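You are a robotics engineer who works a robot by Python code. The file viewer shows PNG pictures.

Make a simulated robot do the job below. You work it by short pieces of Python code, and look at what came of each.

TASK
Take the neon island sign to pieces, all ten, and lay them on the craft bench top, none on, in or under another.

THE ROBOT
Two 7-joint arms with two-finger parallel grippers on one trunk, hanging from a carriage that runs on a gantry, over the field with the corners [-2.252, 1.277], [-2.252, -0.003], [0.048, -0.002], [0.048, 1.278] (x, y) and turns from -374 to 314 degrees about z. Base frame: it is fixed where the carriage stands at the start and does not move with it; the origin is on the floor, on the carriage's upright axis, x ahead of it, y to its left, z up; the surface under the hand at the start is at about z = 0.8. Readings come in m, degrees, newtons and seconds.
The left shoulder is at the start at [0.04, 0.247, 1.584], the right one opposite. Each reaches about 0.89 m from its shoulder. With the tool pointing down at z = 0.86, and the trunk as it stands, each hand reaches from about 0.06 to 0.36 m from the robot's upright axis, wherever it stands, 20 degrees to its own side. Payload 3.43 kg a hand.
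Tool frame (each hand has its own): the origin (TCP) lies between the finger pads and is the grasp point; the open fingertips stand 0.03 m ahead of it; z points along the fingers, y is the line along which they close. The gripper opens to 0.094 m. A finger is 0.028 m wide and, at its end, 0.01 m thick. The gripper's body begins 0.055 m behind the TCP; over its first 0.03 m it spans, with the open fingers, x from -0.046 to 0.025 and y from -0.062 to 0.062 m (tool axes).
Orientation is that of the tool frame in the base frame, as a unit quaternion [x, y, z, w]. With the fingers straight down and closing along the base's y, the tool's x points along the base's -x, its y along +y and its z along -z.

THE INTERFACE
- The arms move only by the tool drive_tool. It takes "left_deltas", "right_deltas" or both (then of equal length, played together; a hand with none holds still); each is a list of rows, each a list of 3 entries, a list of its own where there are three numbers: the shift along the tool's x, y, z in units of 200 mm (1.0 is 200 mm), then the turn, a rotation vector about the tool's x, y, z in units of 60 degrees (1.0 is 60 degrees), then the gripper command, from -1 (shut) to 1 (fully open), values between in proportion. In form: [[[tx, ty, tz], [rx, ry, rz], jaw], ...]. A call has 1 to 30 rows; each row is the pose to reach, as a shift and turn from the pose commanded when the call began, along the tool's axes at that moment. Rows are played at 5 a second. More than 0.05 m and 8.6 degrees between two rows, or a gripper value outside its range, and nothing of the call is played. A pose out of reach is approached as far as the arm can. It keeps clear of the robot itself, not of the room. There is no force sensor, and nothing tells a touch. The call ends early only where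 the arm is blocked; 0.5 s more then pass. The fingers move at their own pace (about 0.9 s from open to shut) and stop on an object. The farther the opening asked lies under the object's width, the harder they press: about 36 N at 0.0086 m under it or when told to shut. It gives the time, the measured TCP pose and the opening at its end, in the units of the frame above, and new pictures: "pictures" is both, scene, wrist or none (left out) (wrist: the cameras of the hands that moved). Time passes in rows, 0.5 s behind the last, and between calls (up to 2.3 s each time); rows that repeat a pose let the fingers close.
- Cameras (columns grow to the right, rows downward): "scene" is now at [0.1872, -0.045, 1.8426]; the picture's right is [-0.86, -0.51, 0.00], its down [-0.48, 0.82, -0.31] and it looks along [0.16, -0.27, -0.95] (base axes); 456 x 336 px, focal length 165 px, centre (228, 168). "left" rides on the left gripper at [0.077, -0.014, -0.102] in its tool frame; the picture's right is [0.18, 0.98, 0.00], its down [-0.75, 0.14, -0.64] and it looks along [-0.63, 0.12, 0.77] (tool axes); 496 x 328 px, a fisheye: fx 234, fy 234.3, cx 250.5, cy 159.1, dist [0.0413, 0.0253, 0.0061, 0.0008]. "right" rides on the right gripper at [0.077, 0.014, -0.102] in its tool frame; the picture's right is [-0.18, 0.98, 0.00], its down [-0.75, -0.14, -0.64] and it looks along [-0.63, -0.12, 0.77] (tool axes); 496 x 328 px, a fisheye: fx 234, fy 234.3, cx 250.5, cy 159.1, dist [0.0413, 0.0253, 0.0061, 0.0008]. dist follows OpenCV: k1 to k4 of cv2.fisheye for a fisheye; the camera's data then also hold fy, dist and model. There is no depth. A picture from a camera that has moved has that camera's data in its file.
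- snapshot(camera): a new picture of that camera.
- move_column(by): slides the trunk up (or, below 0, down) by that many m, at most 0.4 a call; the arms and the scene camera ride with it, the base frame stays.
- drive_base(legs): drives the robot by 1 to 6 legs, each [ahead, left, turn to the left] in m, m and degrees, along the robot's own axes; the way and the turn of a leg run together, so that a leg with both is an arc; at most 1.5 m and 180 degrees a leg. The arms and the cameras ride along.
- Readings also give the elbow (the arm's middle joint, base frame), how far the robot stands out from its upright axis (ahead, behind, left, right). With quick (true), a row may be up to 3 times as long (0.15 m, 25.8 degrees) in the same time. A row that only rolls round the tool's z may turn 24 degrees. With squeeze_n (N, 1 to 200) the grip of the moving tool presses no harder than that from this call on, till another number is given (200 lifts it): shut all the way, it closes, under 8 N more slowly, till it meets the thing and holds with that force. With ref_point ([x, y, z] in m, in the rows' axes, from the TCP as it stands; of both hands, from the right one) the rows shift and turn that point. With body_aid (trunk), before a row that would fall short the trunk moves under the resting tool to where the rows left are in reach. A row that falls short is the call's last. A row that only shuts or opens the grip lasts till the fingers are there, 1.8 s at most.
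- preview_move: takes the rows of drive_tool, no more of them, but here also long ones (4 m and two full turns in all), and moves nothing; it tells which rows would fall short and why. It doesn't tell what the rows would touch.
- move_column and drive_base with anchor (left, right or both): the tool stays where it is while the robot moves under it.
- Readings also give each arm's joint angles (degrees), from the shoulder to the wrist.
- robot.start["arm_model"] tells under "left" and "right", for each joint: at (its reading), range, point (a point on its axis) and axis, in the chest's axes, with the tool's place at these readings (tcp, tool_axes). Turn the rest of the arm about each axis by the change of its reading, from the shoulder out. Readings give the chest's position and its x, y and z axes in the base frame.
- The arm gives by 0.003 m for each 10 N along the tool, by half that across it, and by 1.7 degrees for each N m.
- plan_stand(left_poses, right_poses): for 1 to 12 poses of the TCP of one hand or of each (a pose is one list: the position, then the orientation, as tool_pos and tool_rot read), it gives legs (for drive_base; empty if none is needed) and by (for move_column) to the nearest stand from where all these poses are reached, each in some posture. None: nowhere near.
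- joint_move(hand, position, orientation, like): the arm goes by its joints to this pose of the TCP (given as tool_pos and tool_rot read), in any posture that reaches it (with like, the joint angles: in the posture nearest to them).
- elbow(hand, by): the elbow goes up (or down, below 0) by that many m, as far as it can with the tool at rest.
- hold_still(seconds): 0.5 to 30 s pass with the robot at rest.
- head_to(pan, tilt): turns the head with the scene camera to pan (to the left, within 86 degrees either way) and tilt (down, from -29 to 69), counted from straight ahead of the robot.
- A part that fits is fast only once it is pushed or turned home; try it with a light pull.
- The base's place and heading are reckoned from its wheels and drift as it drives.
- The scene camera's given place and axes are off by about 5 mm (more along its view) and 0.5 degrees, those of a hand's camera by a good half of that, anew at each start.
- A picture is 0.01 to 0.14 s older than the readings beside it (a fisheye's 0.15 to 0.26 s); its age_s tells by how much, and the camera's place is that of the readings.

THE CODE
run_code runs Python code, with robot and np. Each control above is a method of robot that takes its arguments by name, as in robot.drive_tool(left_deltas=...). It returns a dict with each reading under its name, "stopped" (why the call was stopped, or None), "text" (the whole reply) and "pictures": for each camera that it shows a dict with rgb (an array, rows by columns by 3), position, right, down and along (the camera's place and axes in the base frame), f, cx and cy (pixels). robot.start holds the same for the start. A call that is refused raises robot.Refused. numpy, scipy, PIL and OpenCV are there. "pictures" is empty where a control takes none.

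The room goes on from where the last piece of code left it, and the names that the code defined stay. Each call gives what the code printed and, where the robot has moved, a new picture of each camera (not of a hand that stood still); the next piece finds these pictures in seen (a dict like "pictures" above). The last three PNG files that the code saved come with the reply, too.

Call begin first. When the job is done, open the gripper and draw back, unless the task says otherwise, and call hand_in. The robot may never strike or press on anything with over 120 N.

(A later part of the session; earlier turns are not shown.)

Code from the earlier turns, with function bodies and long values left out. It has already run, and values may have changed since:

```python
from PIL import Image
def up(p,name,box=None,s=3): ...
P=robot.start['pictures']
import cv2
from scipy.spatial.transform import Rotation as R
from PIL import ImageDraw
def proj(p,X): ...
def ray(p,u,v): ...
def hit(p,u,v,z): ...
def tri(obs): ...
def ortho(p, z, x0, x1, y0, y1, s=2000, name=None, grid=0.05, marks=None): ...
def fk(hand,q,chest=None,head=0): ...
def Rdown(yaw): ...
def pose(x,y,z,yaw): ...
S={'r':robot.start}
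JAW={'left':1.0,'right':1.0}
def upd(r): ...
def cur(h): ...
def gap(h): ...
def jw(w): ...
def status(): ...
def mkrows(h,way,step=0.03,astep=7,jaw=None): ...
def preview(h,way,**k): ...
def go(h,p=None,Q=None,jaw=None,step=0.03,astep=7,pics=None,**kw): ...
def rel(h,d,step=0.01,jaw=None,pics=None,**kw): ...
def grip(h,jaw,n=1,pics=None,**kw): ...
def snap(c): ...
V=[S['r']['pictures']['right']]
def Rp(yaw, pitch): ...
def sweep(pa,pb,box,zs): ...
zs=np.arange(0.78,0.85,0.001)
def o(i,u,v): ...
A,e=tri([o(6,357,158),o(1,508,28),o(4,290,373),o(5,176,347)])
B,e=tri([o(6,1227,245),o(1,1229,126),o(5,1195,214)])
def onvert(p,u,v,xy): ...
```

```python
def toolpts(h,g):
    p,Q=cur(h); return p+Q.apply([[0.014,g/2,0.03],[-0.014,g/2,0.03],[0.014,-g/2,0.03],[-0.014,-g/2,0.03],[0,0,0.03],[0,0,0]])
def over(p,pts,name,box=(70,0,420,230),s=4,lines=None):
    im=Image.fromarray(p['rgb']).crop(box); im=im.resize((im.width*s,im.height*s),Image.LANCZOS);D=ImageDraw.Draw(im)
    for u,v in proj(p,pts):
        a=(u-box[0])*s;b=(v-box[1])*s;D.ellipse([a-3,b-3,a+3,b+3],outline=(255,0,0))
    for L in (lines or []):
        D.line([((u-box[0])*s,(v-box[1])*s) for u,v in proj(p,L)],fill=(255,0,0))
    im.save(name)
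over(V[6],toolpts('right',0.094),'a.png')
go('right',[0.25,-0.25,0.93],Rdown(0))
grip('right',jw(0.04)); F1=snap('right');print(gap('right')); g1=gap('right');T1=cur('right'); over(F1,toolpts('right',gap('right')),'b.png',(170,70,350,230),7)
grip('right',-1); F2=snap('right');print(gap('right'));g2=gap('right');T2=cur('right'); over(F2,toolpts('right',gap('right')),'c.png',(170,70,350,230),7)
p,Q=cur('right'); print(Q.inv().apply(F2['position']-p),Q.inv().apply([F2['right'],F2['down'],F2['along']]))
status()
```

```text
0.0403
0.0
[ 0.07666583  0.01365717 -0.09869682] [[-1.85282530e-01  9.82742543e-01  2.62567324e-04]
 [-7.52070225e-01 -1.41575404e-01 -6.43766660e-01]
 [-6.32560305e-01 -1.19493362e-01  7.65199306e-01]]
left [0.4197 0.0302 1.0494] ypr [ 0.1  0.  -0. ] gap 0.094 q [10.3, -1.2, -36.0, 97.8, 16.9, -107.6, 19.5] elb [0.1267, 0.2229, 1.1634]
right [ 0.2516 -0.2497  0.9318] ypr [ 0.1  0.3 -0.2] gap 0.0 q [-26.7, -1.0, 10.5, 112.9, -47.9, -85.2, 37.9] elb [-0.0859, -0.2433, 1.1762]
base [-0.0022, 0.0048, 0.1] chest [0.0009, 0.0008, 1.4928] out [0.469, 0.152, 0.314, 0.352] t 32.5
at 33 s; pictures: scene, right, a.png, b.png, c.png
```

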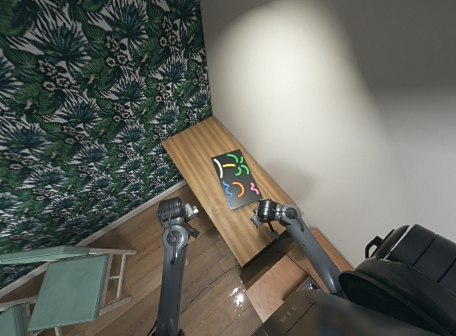

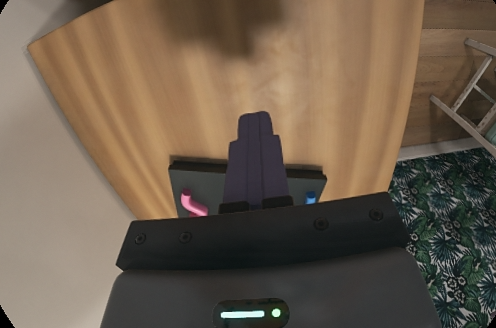

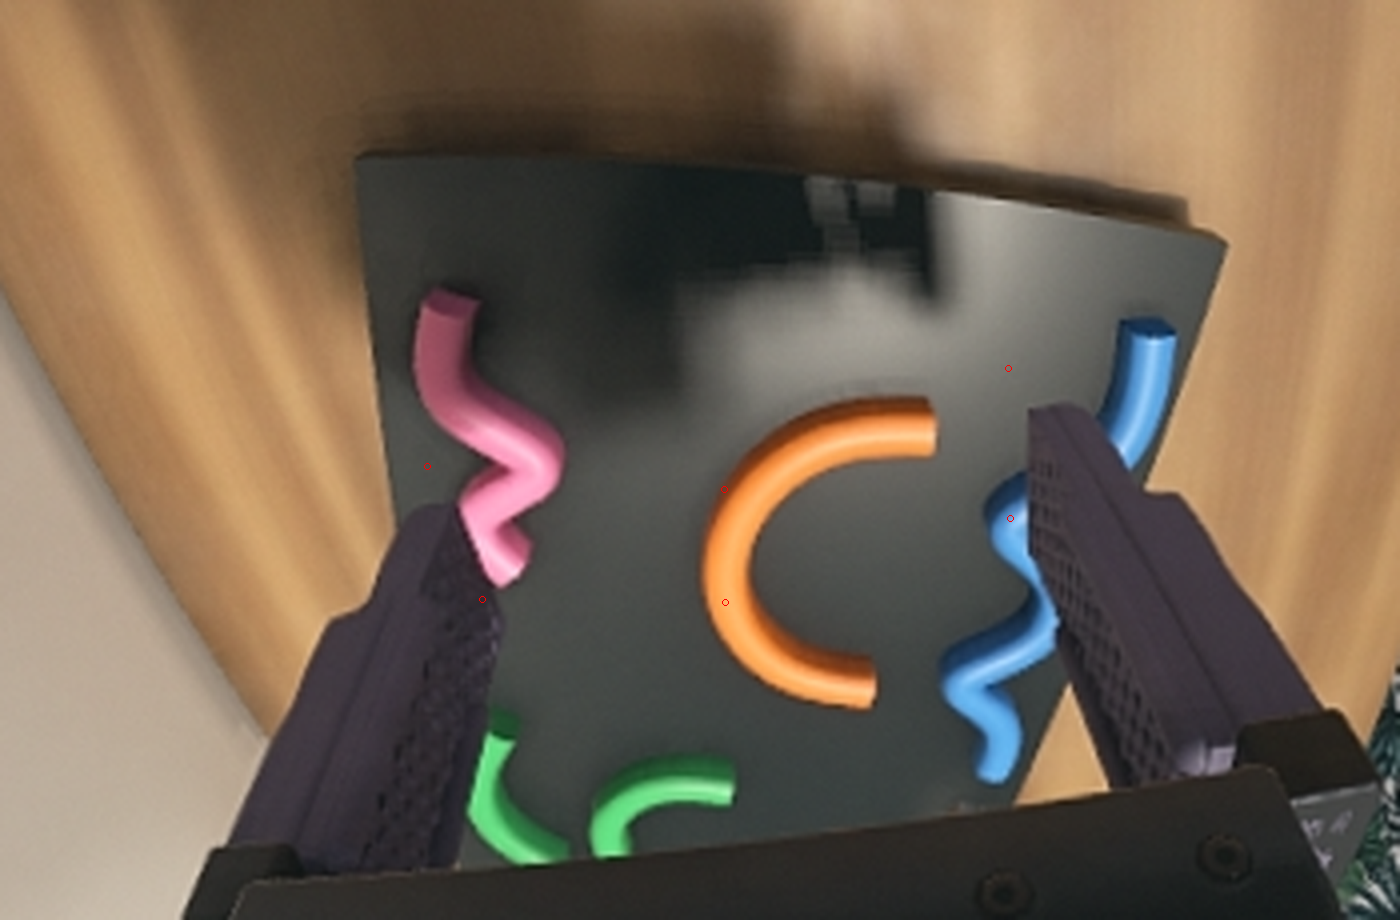

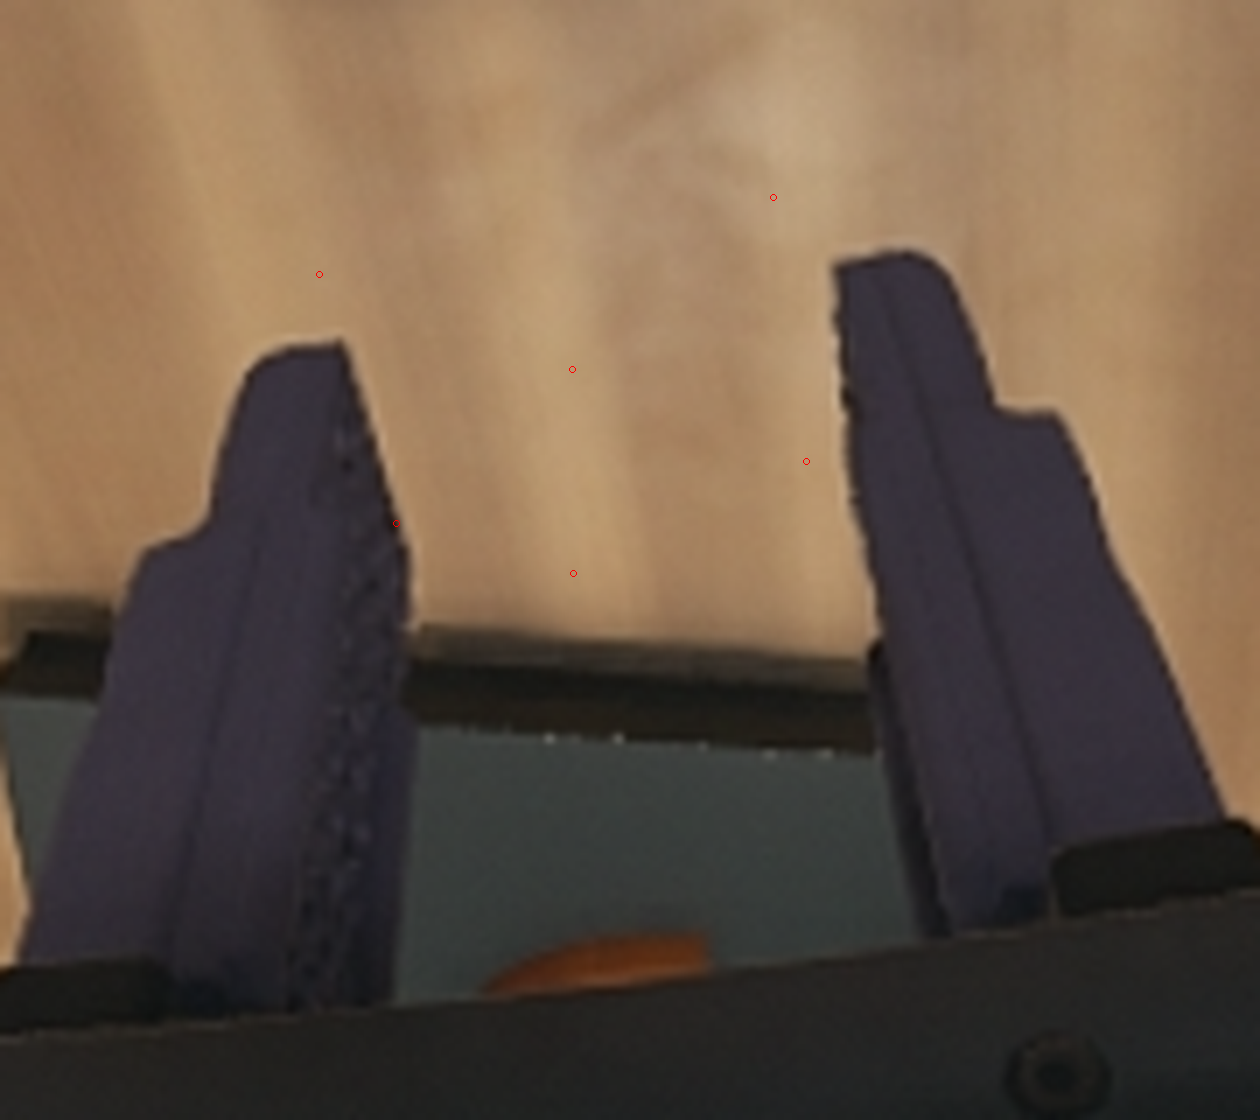

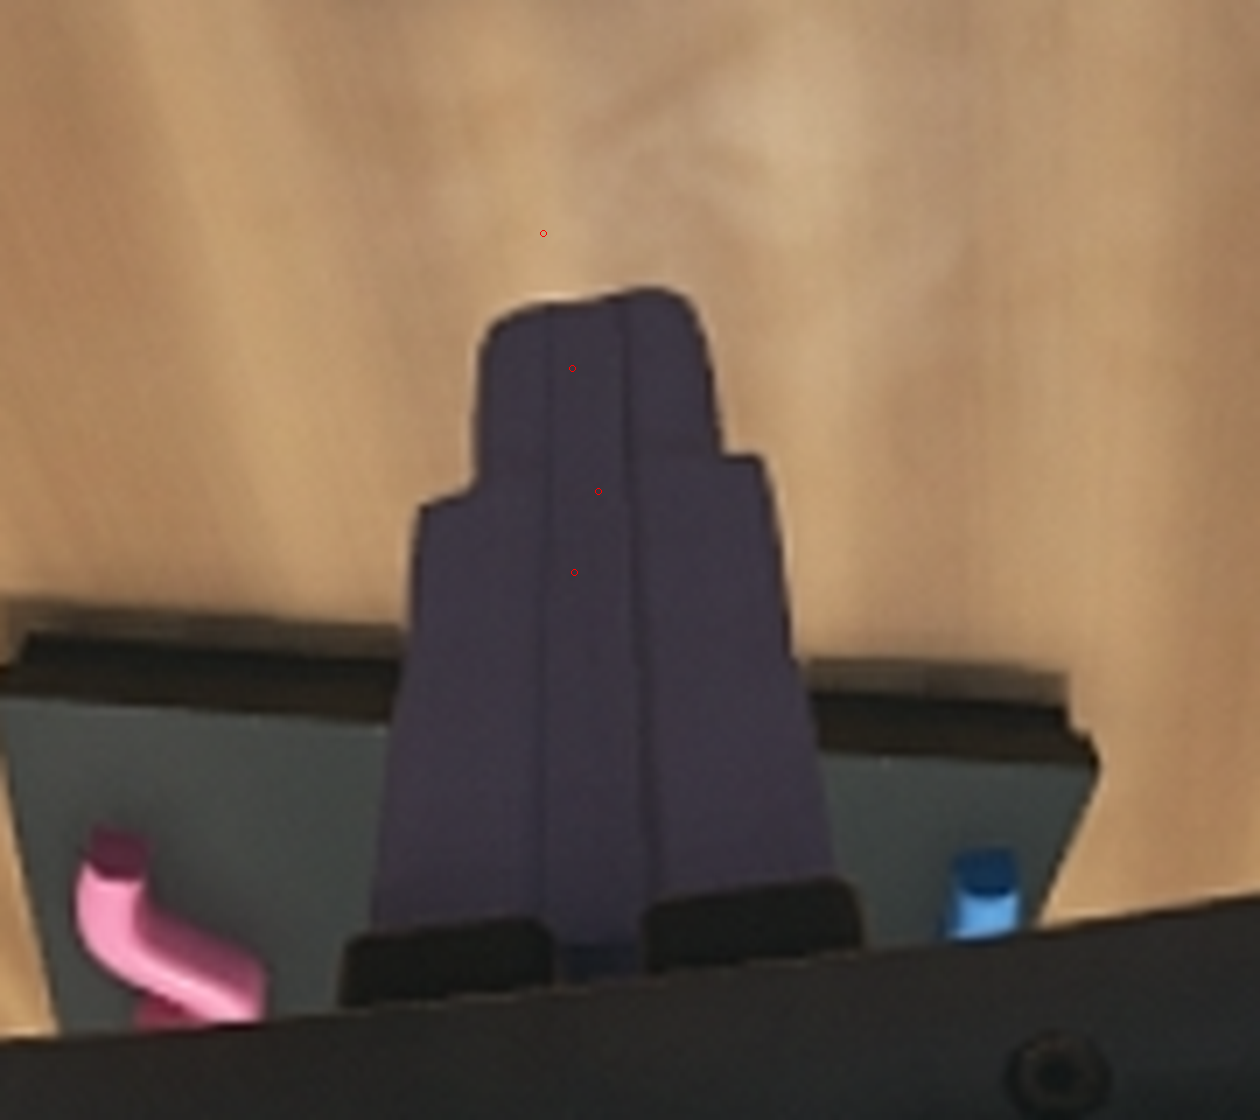

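```python
grip('right',1)
go('right',[0.40,-0.27,0.92],Rdown(0))
print(preview('right',[([0.42,-0.21,0.92],Rdown(70))]))
go('right',[0.41,-0.19,0.92],Rdown(70)); V.append(snap('right')); status()
print(preview('right',[([0.41,-0.26,0.92],Rdown(-70))]))
go('right',[0.41,-0.26,0.92],Rdown(-70)); V.append(snap('right')); status()
up(V[7],'a.png',(70,0,420,230),4);up(V[8],'b.png',(70,0,420,230),4)
```

```text
every row is in reach
left [0.4197 0.0303 1.0494] ypr [ 0.1  0.  -0. ] gap 0.094 q [10.2, -1.2, -35.9, 97.7, 16.9, -107.4, 19.5] elb [0.1269, 0.22, 1.1634]
right [ 0.4114 -0.1893  0.9198] ypr [69.9  0.1  0.1] gap 0.0935 q [6.5, 6.1, -4.6, 81.5, -70.0, -82.9, 3.9] elb [0.1067, -0.2799, 1.159]
base [-0.0022, 0.0048, 0.1] chest [0.0005, 0.001, 1.4936] out [0.475, 0.094, 0.314, 0.335] t 38.5
every row is in reach
left [0.4196 0.0303 1.0494] ypr [ 0.1  0.  -0. ] gap 0.094 q [10.2, -1.2, -35.9, 97.7, 16.9, -107.4, 19.5] elb [0.1269, 0.22, 1.1634]
right [ 0.4108 -0.2619  0.9196] ypr [-70.2  -0.1  -0.1] gap 0.0935 q [-3.5, 0.1, 3.3, 91.6, -5.6, -88.0, 72.7] elb [0.0506, -0.2468, 1.154]
base [-0.0022, 0.0048, 0.1] chest [0.0005, 0.001, 1.4936] out [0.473, 0.094, 0.314, 0.311] t 42.9
at 43 s; pictures: scene, right, a.png, b.png
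```

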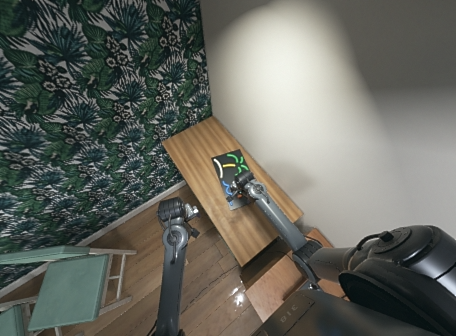

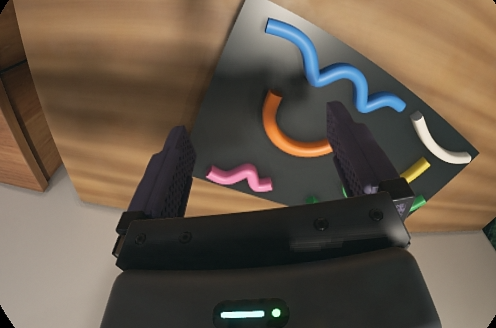

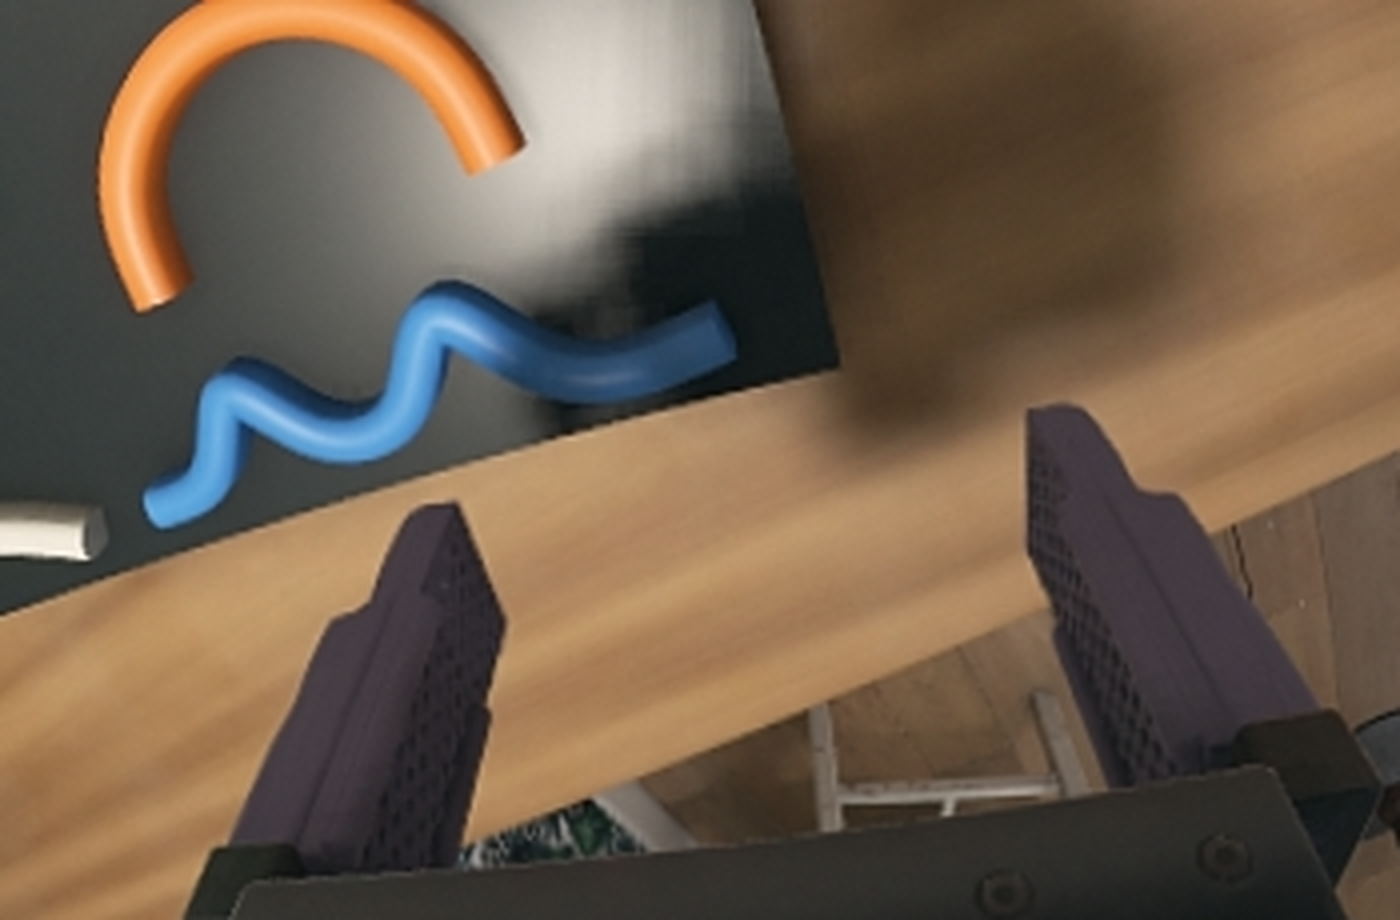

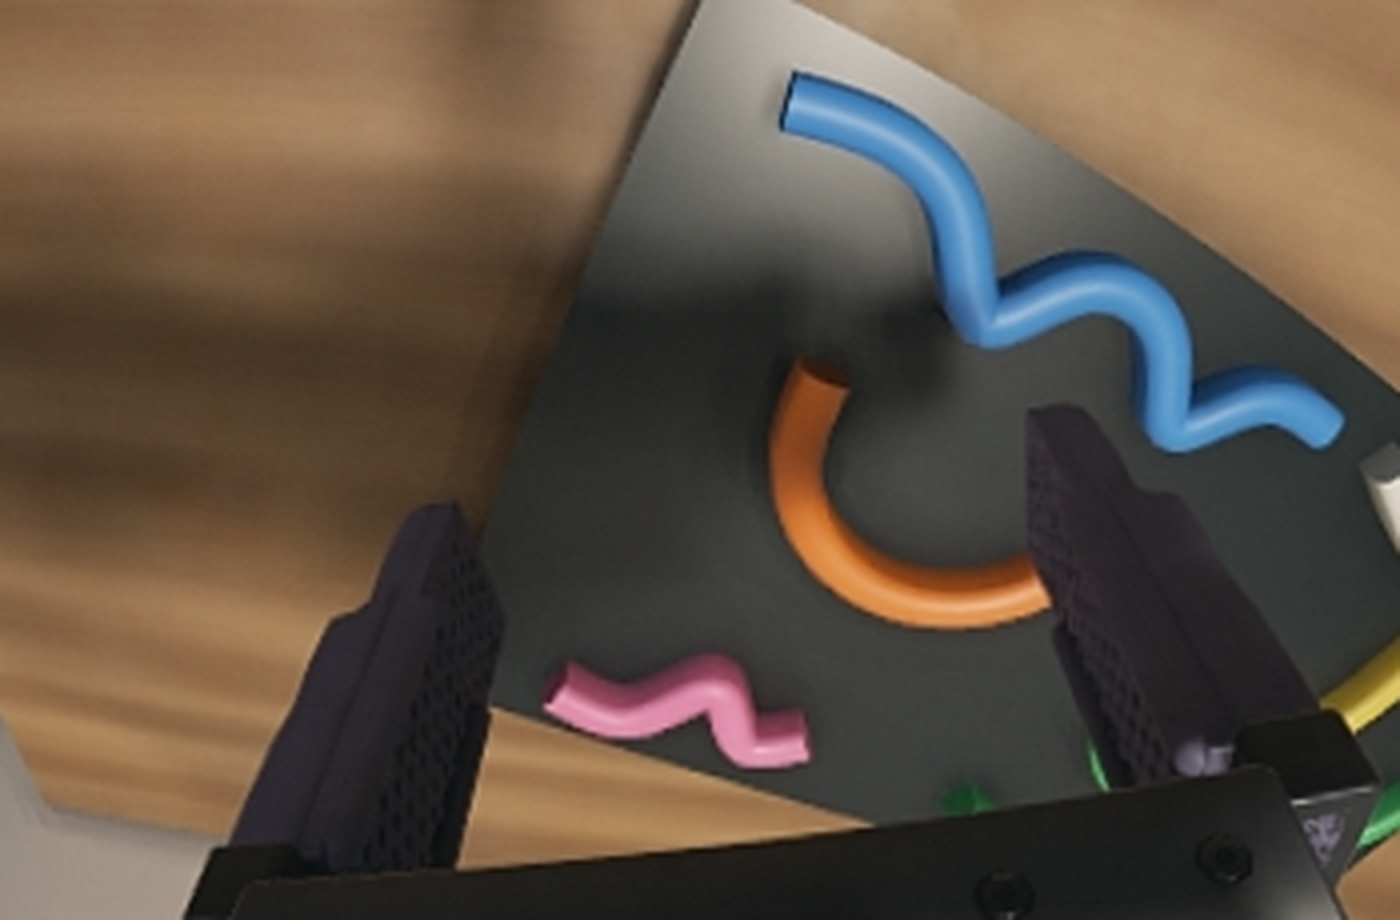

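```python
from scipy.optimize import least_squares
def corr(p,c):
    M=np.array([p['right'],p['down'],p['along']]).T
    U,_,Vt=np.linalg.svd(M);M=U@Vt
    q=dict(p); q['position']=p['position']+M@c[:3]; M2=M@R.from_rotvec(c[3:6]).as_matrix()
    q['right'],q['down'],q['along']=M2.T; return q
views={i:V[i] for i in range(len(V))}; views['s']=P['right']; views['F']=F2
def c4(u,v): return (70+u/4,v/4)
obs={'A':[(6,c4(357,158)),(1,c4(508,28)),(4,c4(290,373)),(5,c4(176,347)),('s',(200+265/5,60+162/5))],
'B':[(6,c4(1227,245)),(1,c4(1229,126)),(5,c4(1195,214)),(7,c4(841,366)),('s',(200+888/5,60+238/5)),('F',(170+1099/7,70+768/7))],
'bl':[(6,c4(1148,338)),(1,c4(1166,198)),(5,c4(1090,339)),(7,c4(712,338)),(8,c4(791,101)),('F',(170+985/7,70+897/7))],
'pk':[(6,c4(441,316)),(1,c4(578,157)),(5,c4(334,456)),(4,c4(380,519)),(8,c4(556,703)),('F',(170+116/7,70+878/7))],
'wh':[(7,c4(86,540)),(3,c4(789,594)),(1,c4(1015,675)),(8,c4(1385,482))],
'or':[(7,c4(497,163)),(8,c4(826,384)),(6,c4(937,435)),(4,c4(836,620)),(3,c4(646,55)),(1,c4(990,277))]}
tipobs=[(0.094,1,1,c4(1029,409)),(0.094,-1,1,c4(1029,553)),(0.094,1,-1,c4(455,502)),(0.094,-1,-1,c4(503,622)),
(0.0403,1,1,(170+833/7,70+263/7)),(0.0403,1,-1,(170+343/7,70+340/7)),(0.0403,-1,-1,(170+411/7,70+565/7)),(0,1,1,(170+588/7,70+300/7))]
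tc=dict(F2); tc['position']=np.array([0.077,0.0137,-0.0997]); tc['right'],tc['down'],tc['along']=T2[1].inv().apply([F2['right'],F2['down'],F2['along']])
names=list(obs); vk=list(views)
X0=np.array([tri([(views[i],*uv) for i,uv in obs[n]])[0] for n in names])
def res(x,ret=False):
    c=x[:6];w,zt=x[6:8];X=x[8:8+3*len(names)].reshape(-1,3);dv=x[8+3*len(names):].reshape(-1,6)
    r=[c[:3]/0.004,c[3:]/0.008,[(w-0.014)/0.002,(zt-0.03)/0.001],(dv[:,:3]/0.0006).ravel(),(dv[:,3:]/0.002).ravel()];e=[]
    for k,n in enumerate(names):
        for i,uv in obs[n]: e.append(proj(corr(views[i],c+dv[vk.index(i)]),X[k])[0]-uv)
    for g,sx,sy,uv in tipobs: e.append(proj(corr(tc,c),[sx*w,sy*g/2,zt])[0]-uv)
    if ret: return np.array(e)
    return np.concatenate(r+[np.ravel(e)/0.7])
x0=np.concatenate([np.zeros(6),[0.014,0.03],X0.ravel(),np.zeros(6*len(vk))])
sol=least_squares(res,x0,x_scale=0.001,loss='soft_l1',f_scale=2)
x=sol.x;print('c',x[:3],np.degrees(x[3:6]),'w,z',x[6:8]);print(dict(zip(names,np.round(x[8:8+3*len(names)].reshape(-1,3),4).tolist())))
print(np.round(res(x,True),1).tolist()); print(np.round(x[8+3*len(names):].reshape(-1,6)*1000,1))
```

```text
c [-0.00346113 -0.00382823 -0.00433629] [ 0.24110781  0.02585843 -0.19306247] w,z [0.01345832 0.02929655]
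{'A': [0.3382, -0.3755, 0.8222], 'B': [0.392, -0.178, 0.8211], 'bl': [0.4103, -0.2028, 0.8332], 'pk': [0.3762, -0.3631, 0.8345], 'wh': [0.5791, -0.2503, 0.838], 'or': [0.4275, -0.2576, 0.8359]}
[[-0.0, 0.6], [-0.0, -0.2], [-0.4, -0.7], [0.1, -0.1], [0.4, 0.4], [-0.2, -0.5], [-0.1, -0.3], [0.0, 0.3], [-0.5, 0.1], [0.0, 0.1], [0.7, -0.2], [0.5, 0.5], [0.3, 0.5], [0.1, -0.7], [0.7, -0.5], [0.2, 1.0], [0.1, 0.1], [0.8, 0.2], [0.4, 0.4], [0.3, -0.5], [-1.3, -0.1], [-0.5, -0.0], [-0.6, 0.5], [-0.2, -0.0], [-1.1, -0.9], [0.2, -0.4], [2.1, -0.1], [-0.8, 0.6], [-1.0, -0.9], [-0.7, 0.5], [-0.2, 0.3], [0.4, -0.7], [-0.3, 0.0], [0.0, 0.2], [-0.2, -1.0], [-0.2, -0.1], [0.5, 0.8], [-3.7, 0.6], [3.3, -0.4], [3.2, 0.2], [-0.6, 0.1]]
[[-0.  -0.  -0.  -0.  -0.   0. ]
 [ 0.2 -0.   0.1  0.1  0.6 -0. ]
 [ 0.  -0.  -0.  -0.   0.   0. ]
 [-0.2 -1.4 -0.3  3.7 -1.1  0.4]
 [-2.  -0.3 -0.6  0.8 -4.6  0.2]
 [ 0.4 -1.  -0.1  1.9  1.   0.6]
 [ 0.1  1.3  0.6 -3.   0.5 -0.1]
 [-0.6  0.2 -0.  -0.2 -1.3 -0.7]
 [-0.2 -0.1 -0.3  0.3  0.4  0. ]
 [ 0.2  0.3  0.1 -1.   0.8  0.4]
 [ 0.1  0.2 -0.3 -0.7  0.3 -0.3]]
at 43 s; pictures: none, as the robot has not moved
```

```python
CAL={'right':x[:6].copy(),'left':np.zeros(6)}
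def cs(h): return corr(snap(h),CAL[h])
def raw(h,d,jaw=None,n=1,pics=None,**kw):
    # shift d (base axes) from the commanded pose, in n rows
    if jaw is not None: JAW[h]=jaw
    dt=cur(h)[1].inv().apply(np.array(d,float))
    a={h+'_deltas':[[list(map(float,dt*(i+1)/n/0.2)),[0,0,0],JAW[h]] for i in range(n)]}
    if pics:a['pictures']=pics
    return upd(robot.drive_tool(**a,**kw))
def probe(h,nmax,dz=0.001,lag=0.0018):
    z0=cur(h)[0][2];out=[]
    for k in range(1,nmax+1):
        raw(h,[0,0,-dz]); z=cur(h)[0][2]; out.append((round(z0-k*dz,4),float(z)))
        if z-(z0-k*dz)>lag or S['r']['stopped']: break
    return out
go('right',[0.385,-0.295,0.90],Rdown(-15.5),jaw=-1)
go('right',[0.385,-0.295,0.858],Rdown(-15.5),step=0.01)
print(cur('right')[0])
print(probe('right',11))
T=cs('right'); raw('right',[0,0,0.03],n=3)
up(T,'a.png',(70,0,420,230),3)
```

```text
[ 0.3867 -0.2954  0.857 ]
[(np.float64(0.856), 0.8579)]
at 48 s; pictures: scene, right, a.png
```

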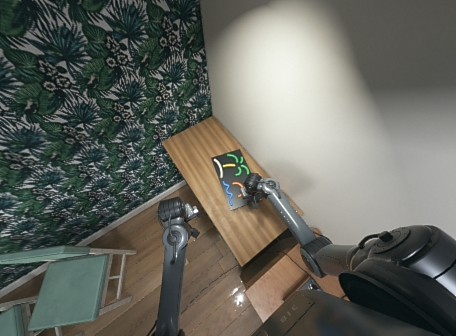

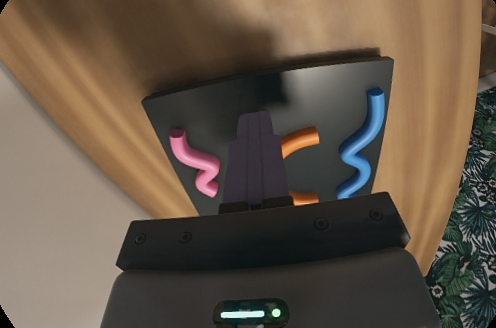

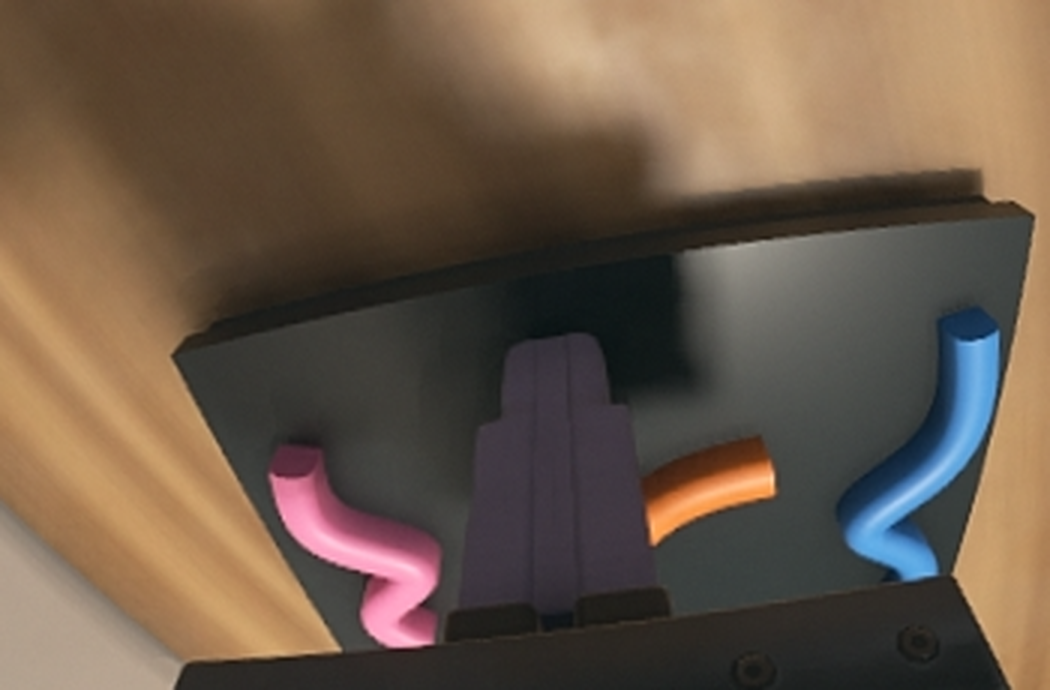

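```python
def probe(h,nmax,dz=0.001,lag=0.0035):
    z0=cur(h)[0][2];out=[];n=0
    for k in range(1,nmax+1):
        raw(h,[0,0,-dz]); z=cur(h)[0][2]; out.append((round(float(z0-k*dz),4),float(z)))
        if z-(z0-k*dz)>lag or S['r']['stopped']: break
    return out
go('right',[0.385,-0.295,0.860],Rdown(-15.5),step=0.01)
print(cur('right')[0])
print(probe('right',14))
status()
T=cs('right'); raw('right',[0,0,0.03],n=3)
up(T,'a.png',(70,0,420,230),3)
```

```text
[ 0.3851 -0.2939  0.8584]
[(0.8574, 0.8577), (0.8564, 0.8571), (0.8554, 0.8564), (0.8544, 0.8554), (0.8534, 0.855), (0.8524, 0.8549), (0.8514, 0.8549), (0.8504, 0.8549)]
left [0.4195 0.0301 1.0492] ypr [ 0.1  0.  -0. ] gap 0.094 q [10.2, -1.2, -35.9, 97.7, 16.9, -107.4, 19.5] elb [0.1269, 0.22, 1.1634]
right [ 0.3845 -0.2933  0.8549] ypr [-15.3  -0.1   0.1] gap 0.0001 q [-3.5, 7.7, 4.9, 80.1, -32.3, -75.0, 42.2] elb [0.0504, -0.2944, 1.1541]
base [-0.0022, 0.0048, 0.1] chest [0.0004, 0.0009, 1.4937] out [0.469, 0.094, 0.314, 0.383] t 52.3
at 53 s; pictures: scene, right, a.png
```

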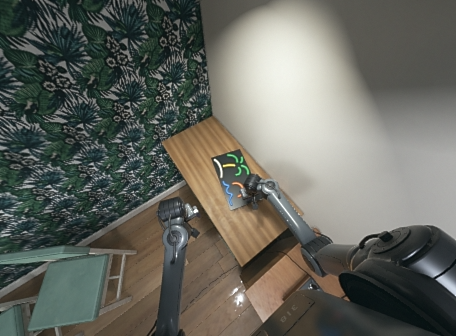

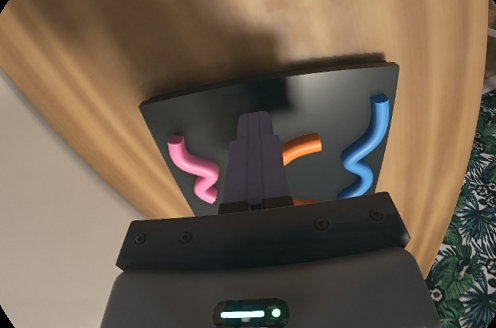

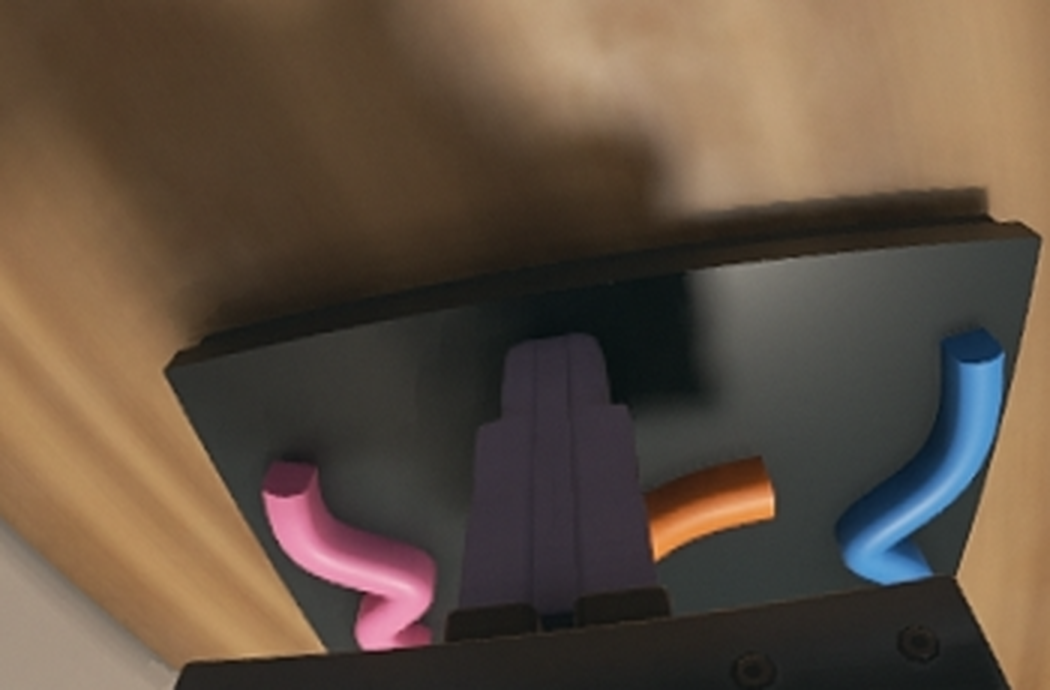

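```python
def uncorr(p,c):
    M2=np.array([p['right'],p['down'],p['along']]).T; M=M2@R.from_rotvec(c[3:6]).as_matrix().T
    q=dict(p);q['position']=p['position']-M@c[:3];q['right'],q['down'],q['along']=M.T;return q
views['T']=uncorr(T,CAL['right']); vk=list(views)
c3=lambda u,v:(70+u/3,v/3)
obs['A'].append(('T',c3(164,371)));obs['B'].append(('T',c3(1041,238)));obs['bl'].append(('T',c3(976,362)));obs['pk'].append(('T',c3(286,497)))
tipobs=[t for t in tipobs if t[0]!=0.0403]
def res2(x):
    r=res(x); r[7]/=3
    return np.concatenate([r,[(x[10]-0.825)/0.0004,(x[13]-0.825)/0.0004]])
x0=np.concatenate([np.zeros(6),[0.014,0.03],X0.ravel(),np.zeros(6*len(vk))])
sol=least_squares(res2,x0,x_scale=0.001,loss='soft_l1',f_scale=2)
x=sol.x;print('c',x[:3],np.degrees(x[3:6]),'w,z',x[6:8]);print(dict(zip(names,np.round(x[8:8+3*len(names)].reshape(-1,3),4).tolist())))
print(np.round(res(x,True),1).tolist())
CAL['right']=x[:6].copy()
def fingers(h,g=None,p=None,Q=None):
    if p is None: p,Q=cur(h)
    g=gap(h) if g is None else g; L=[]
    for s in (1,-1):
        L.append(p+Q.apply([[0.014,s*g/2,0.03],[-0.014,s*g/2,0.03],[-0.014,s*(g/2+0.01),0.03],[0.014,s*(g/2+0.01),0.03],[0.014,s*g/2,0.03]]))
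    return L
def look(h,name='a.png',z=0.831,w=0.07,g=None):
    im=cs(h);p,Q=cur(h)
    ortho(im,z,p[0]-w,p[0]+w,p[1]-w,p[1]+w,int(450/w),name,0.01,marks=fingers(h,g)+[p]); return im
go('right',[0.43,-0.30,0.90],Rdown(-15.5),jaw=jw(0.05))
go('right',[0.466,-0.312,0.885],Rdown(-15.5))
im=look('right')
for i in (1,2,3): V[i]=V[i]
ortho(corr(V[1],CAL['right']),0.831,0.32,0.66,-0.46,-0.16,3500,'c.png',0.02)
status()
```

```text
c [-0.00393414 -0.00199714 -0.00728142] [ 0.21920725  0.09227756 -0.08671869] w,z [0.01361    0.02639324]
{'A': [0.3376, -0.3756, 0.825], 'B': [0.3918, -0.1779, 0.8248], 'bl': [0.4103, -0.2025, 0.8359], 'pk': [0.376, -0.3632, 0.8369], 'wh': [0.5794, -0.2503, 0.8408], 'or': [0.4274, -0.2575, 0.8388]}
[[-0.1, 0.4], [-0.1, -0.3], [-0.5, -0.8], [0.3, 0.1], [0.3, 0.2], [0.1, 0.2], [-0.2, -0.4], [-0.0, -0.3], [-0.2, 1.4], [-0.4, 0.2], [0.0, 0.2], [0.7, 0.0], [-0.2, -0.6], [0.3, 0.4], [0.2, 0.5], [-0.2, -0.8], [0.7, -0.5], [0.2, 1.1], [0.2, -0.2], [0.5, 0.1], [1.0, 0.3], [0.5, 0.5], [0.8, -0.7], [-1.1, -0.1], [-0.3, -0.3], [-0.5, 0.3], [-1.1, 0.2], [-0.2, 0.1], [-1.1, -0.9], [0.1, -0.5], [1.8, -0.2], [-0.6, 0.7], [-1.1, -0.8], [-0.8, 0.5], [-0.2, 0.3], [0.4, -0.6], [-0.4, 0.1], [-0.0, 0.2], [-0.2, -0.8], [0.4, -0.1], [1.1, 1.1], [-0.2, 0.1]]
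left [0.4195 0.0303 1.0493] ypr [ 0.1  0.  -0. ] gap 0.094 q [10.2, -1.2, -36.0, 97.8, 16.9, -107.5, 19.5] elb [0.1269, 0.22, 1.1634]
right [ 0.465  -0.311   0.8839] ypr [-15.5  -0.1  -0.1] gap 0.0505 q [9.3, 7.6, 7.0, 70.2, -32.1, -78.4, 39.0] elb [0.1284, -0.2933, 1.1663]
base [-0.0022, 0.0048, 0.1] chest [0.0003, 0.001, 1.4935] out [0.515, 0.094, 0.314, 0.394] t 55.2
at 55 s; pictures: scene, right, a.png, c.png
```

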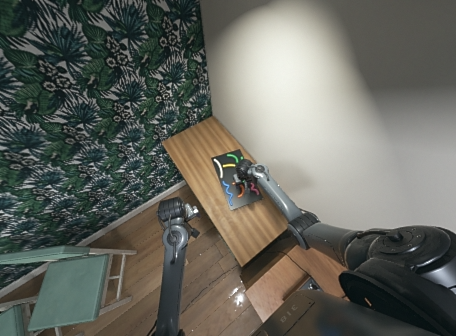

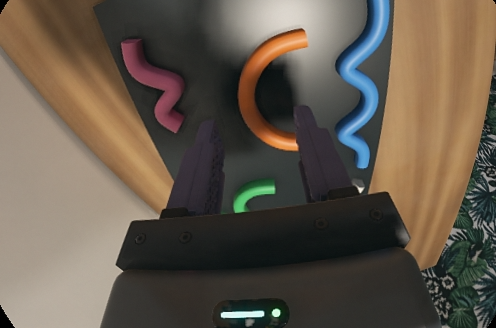

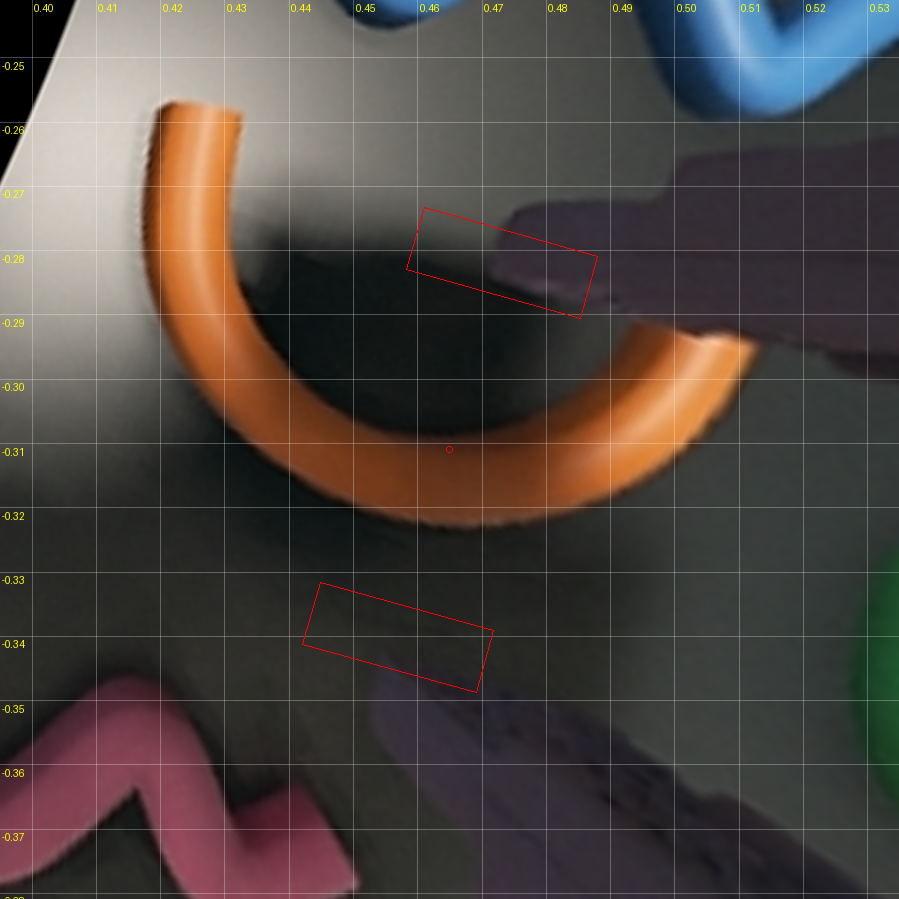

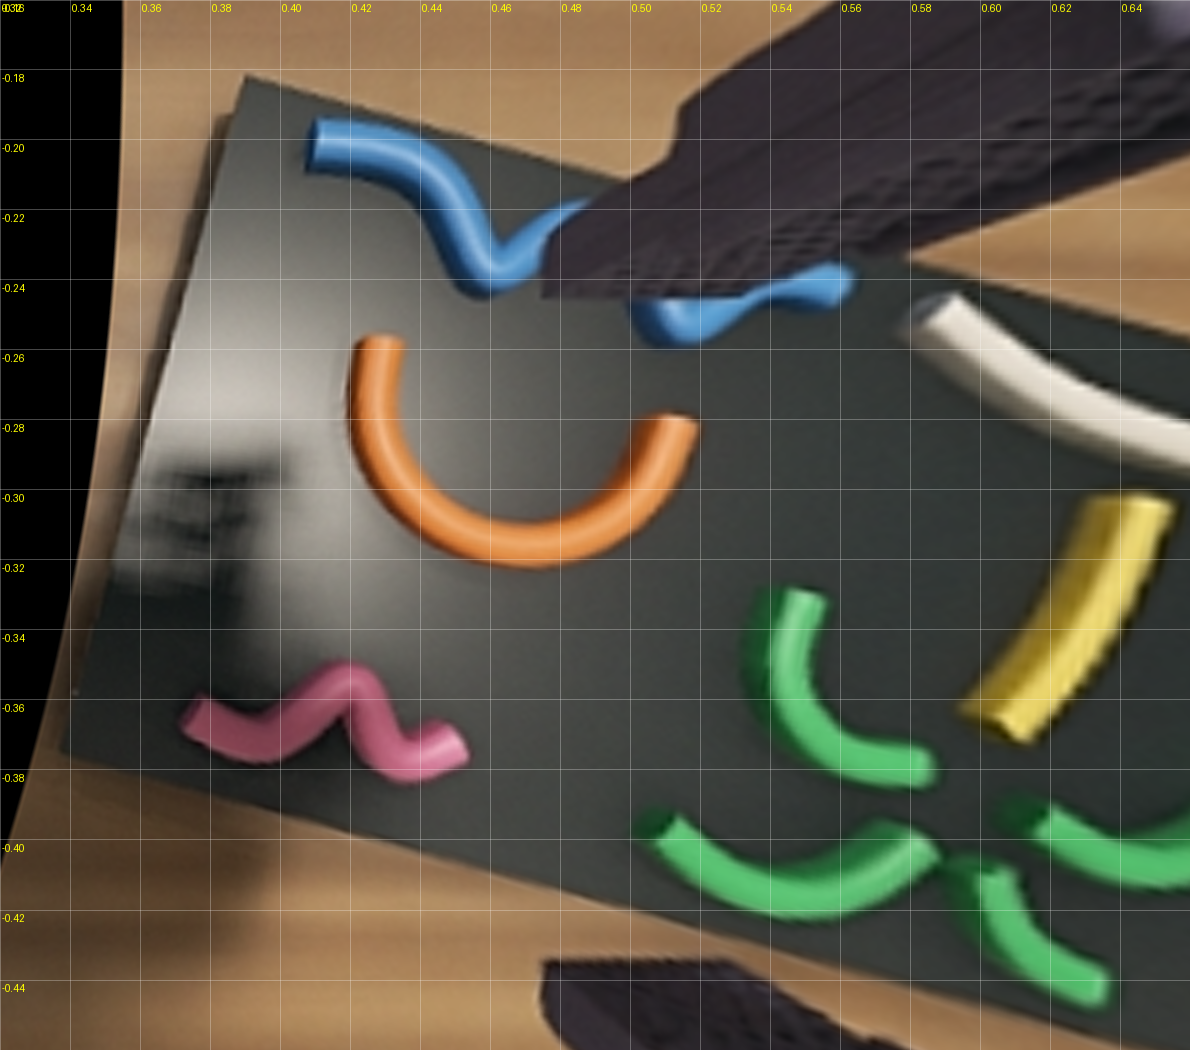

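```python
def fine(h,p,tol=0.0008,n=2):
    for i in range(n):
        e=np.array(p)-cur(h)[0]
        if np.linalg.norm(e)<tol: break
        raw(h,e)
    return np.round(cur(h)[0]-p,4)
ZG=0.8572
g=[0.456,-0.3132]
go('right',g+[0.875],Rdown(-15.5),jaw=jw(0.036)); print(fine('right',g+[0.875]))
go('right',g+[ZG+0.001],step=0.008); print(fine('right',g+[ZG]))
I0=cs('right')
grip('right',-1,squeeze_n=20); print(gap('right'),cur('right')[0])
I1=cs('right')
for k in range(3):
    raw('right',[0,0,0.002]); print(gap('right'),cur('right')[0])
I2=cs('right')
up(np.vstack([I0['rgb'][:220],I1['rgb'][:220],I2['rgb'][:220]]),'a.png',s=2)
```

```text
[-0.0006  0.0011  0.0018]
[ 0.0001  0.0005 -0.0006]
0.0142 [ 0.4565 -0.3123  0.8555]
0.014 [ 0.4565 -0.3124  0.8556]
0.0139 [ 0.4568 -0.3128  0.8584]
0.0139 [ 0.4564 -0.3137  0.8598]
at 62 s; pictures: scene, right, a.png
```

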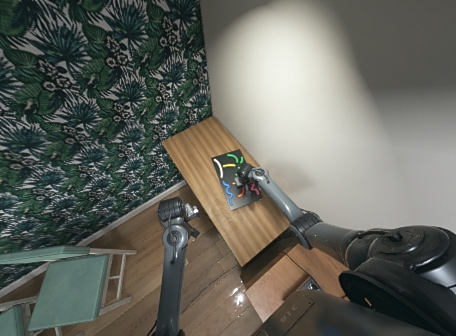

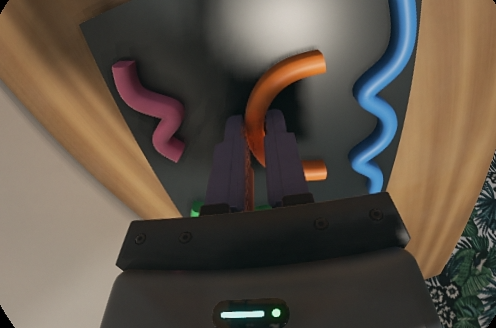

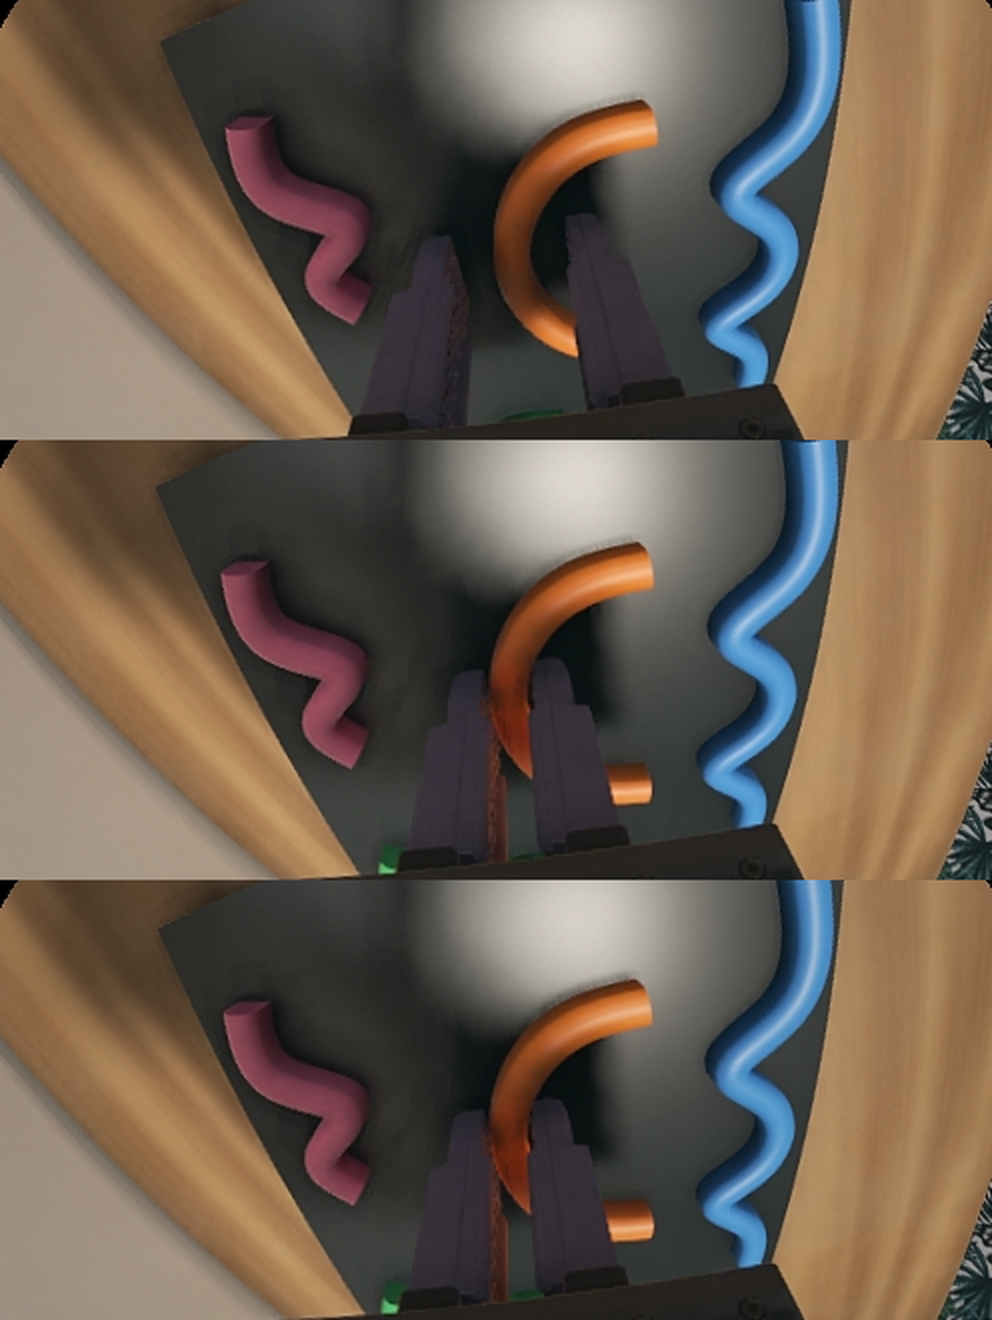

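```python
for k in range(2):
    raw('right',[0,0,0.004]); print(gap('right'),cur('right')[0])
I3=cs('right')
a=ortho(I1,0.831,0.32,0.56,-0.42,-0.18,2500,grid=0);b=ortho(I3,0.831,0.32,0.56,-0.42,-0.18,2500,grid=0)
up(np.hstack([a,b,(a//2+b//2)]),'a.png',s=1)
up(I3,'b.png',(70,0,420,230),4)
```

```text
0.0137 [ 0.4555 -0.3131  0.8653]
0.0137 [ 0.4549 -0.3123  0.8713]
at 63 s; pictures: scene, right, a.png, b.png
```

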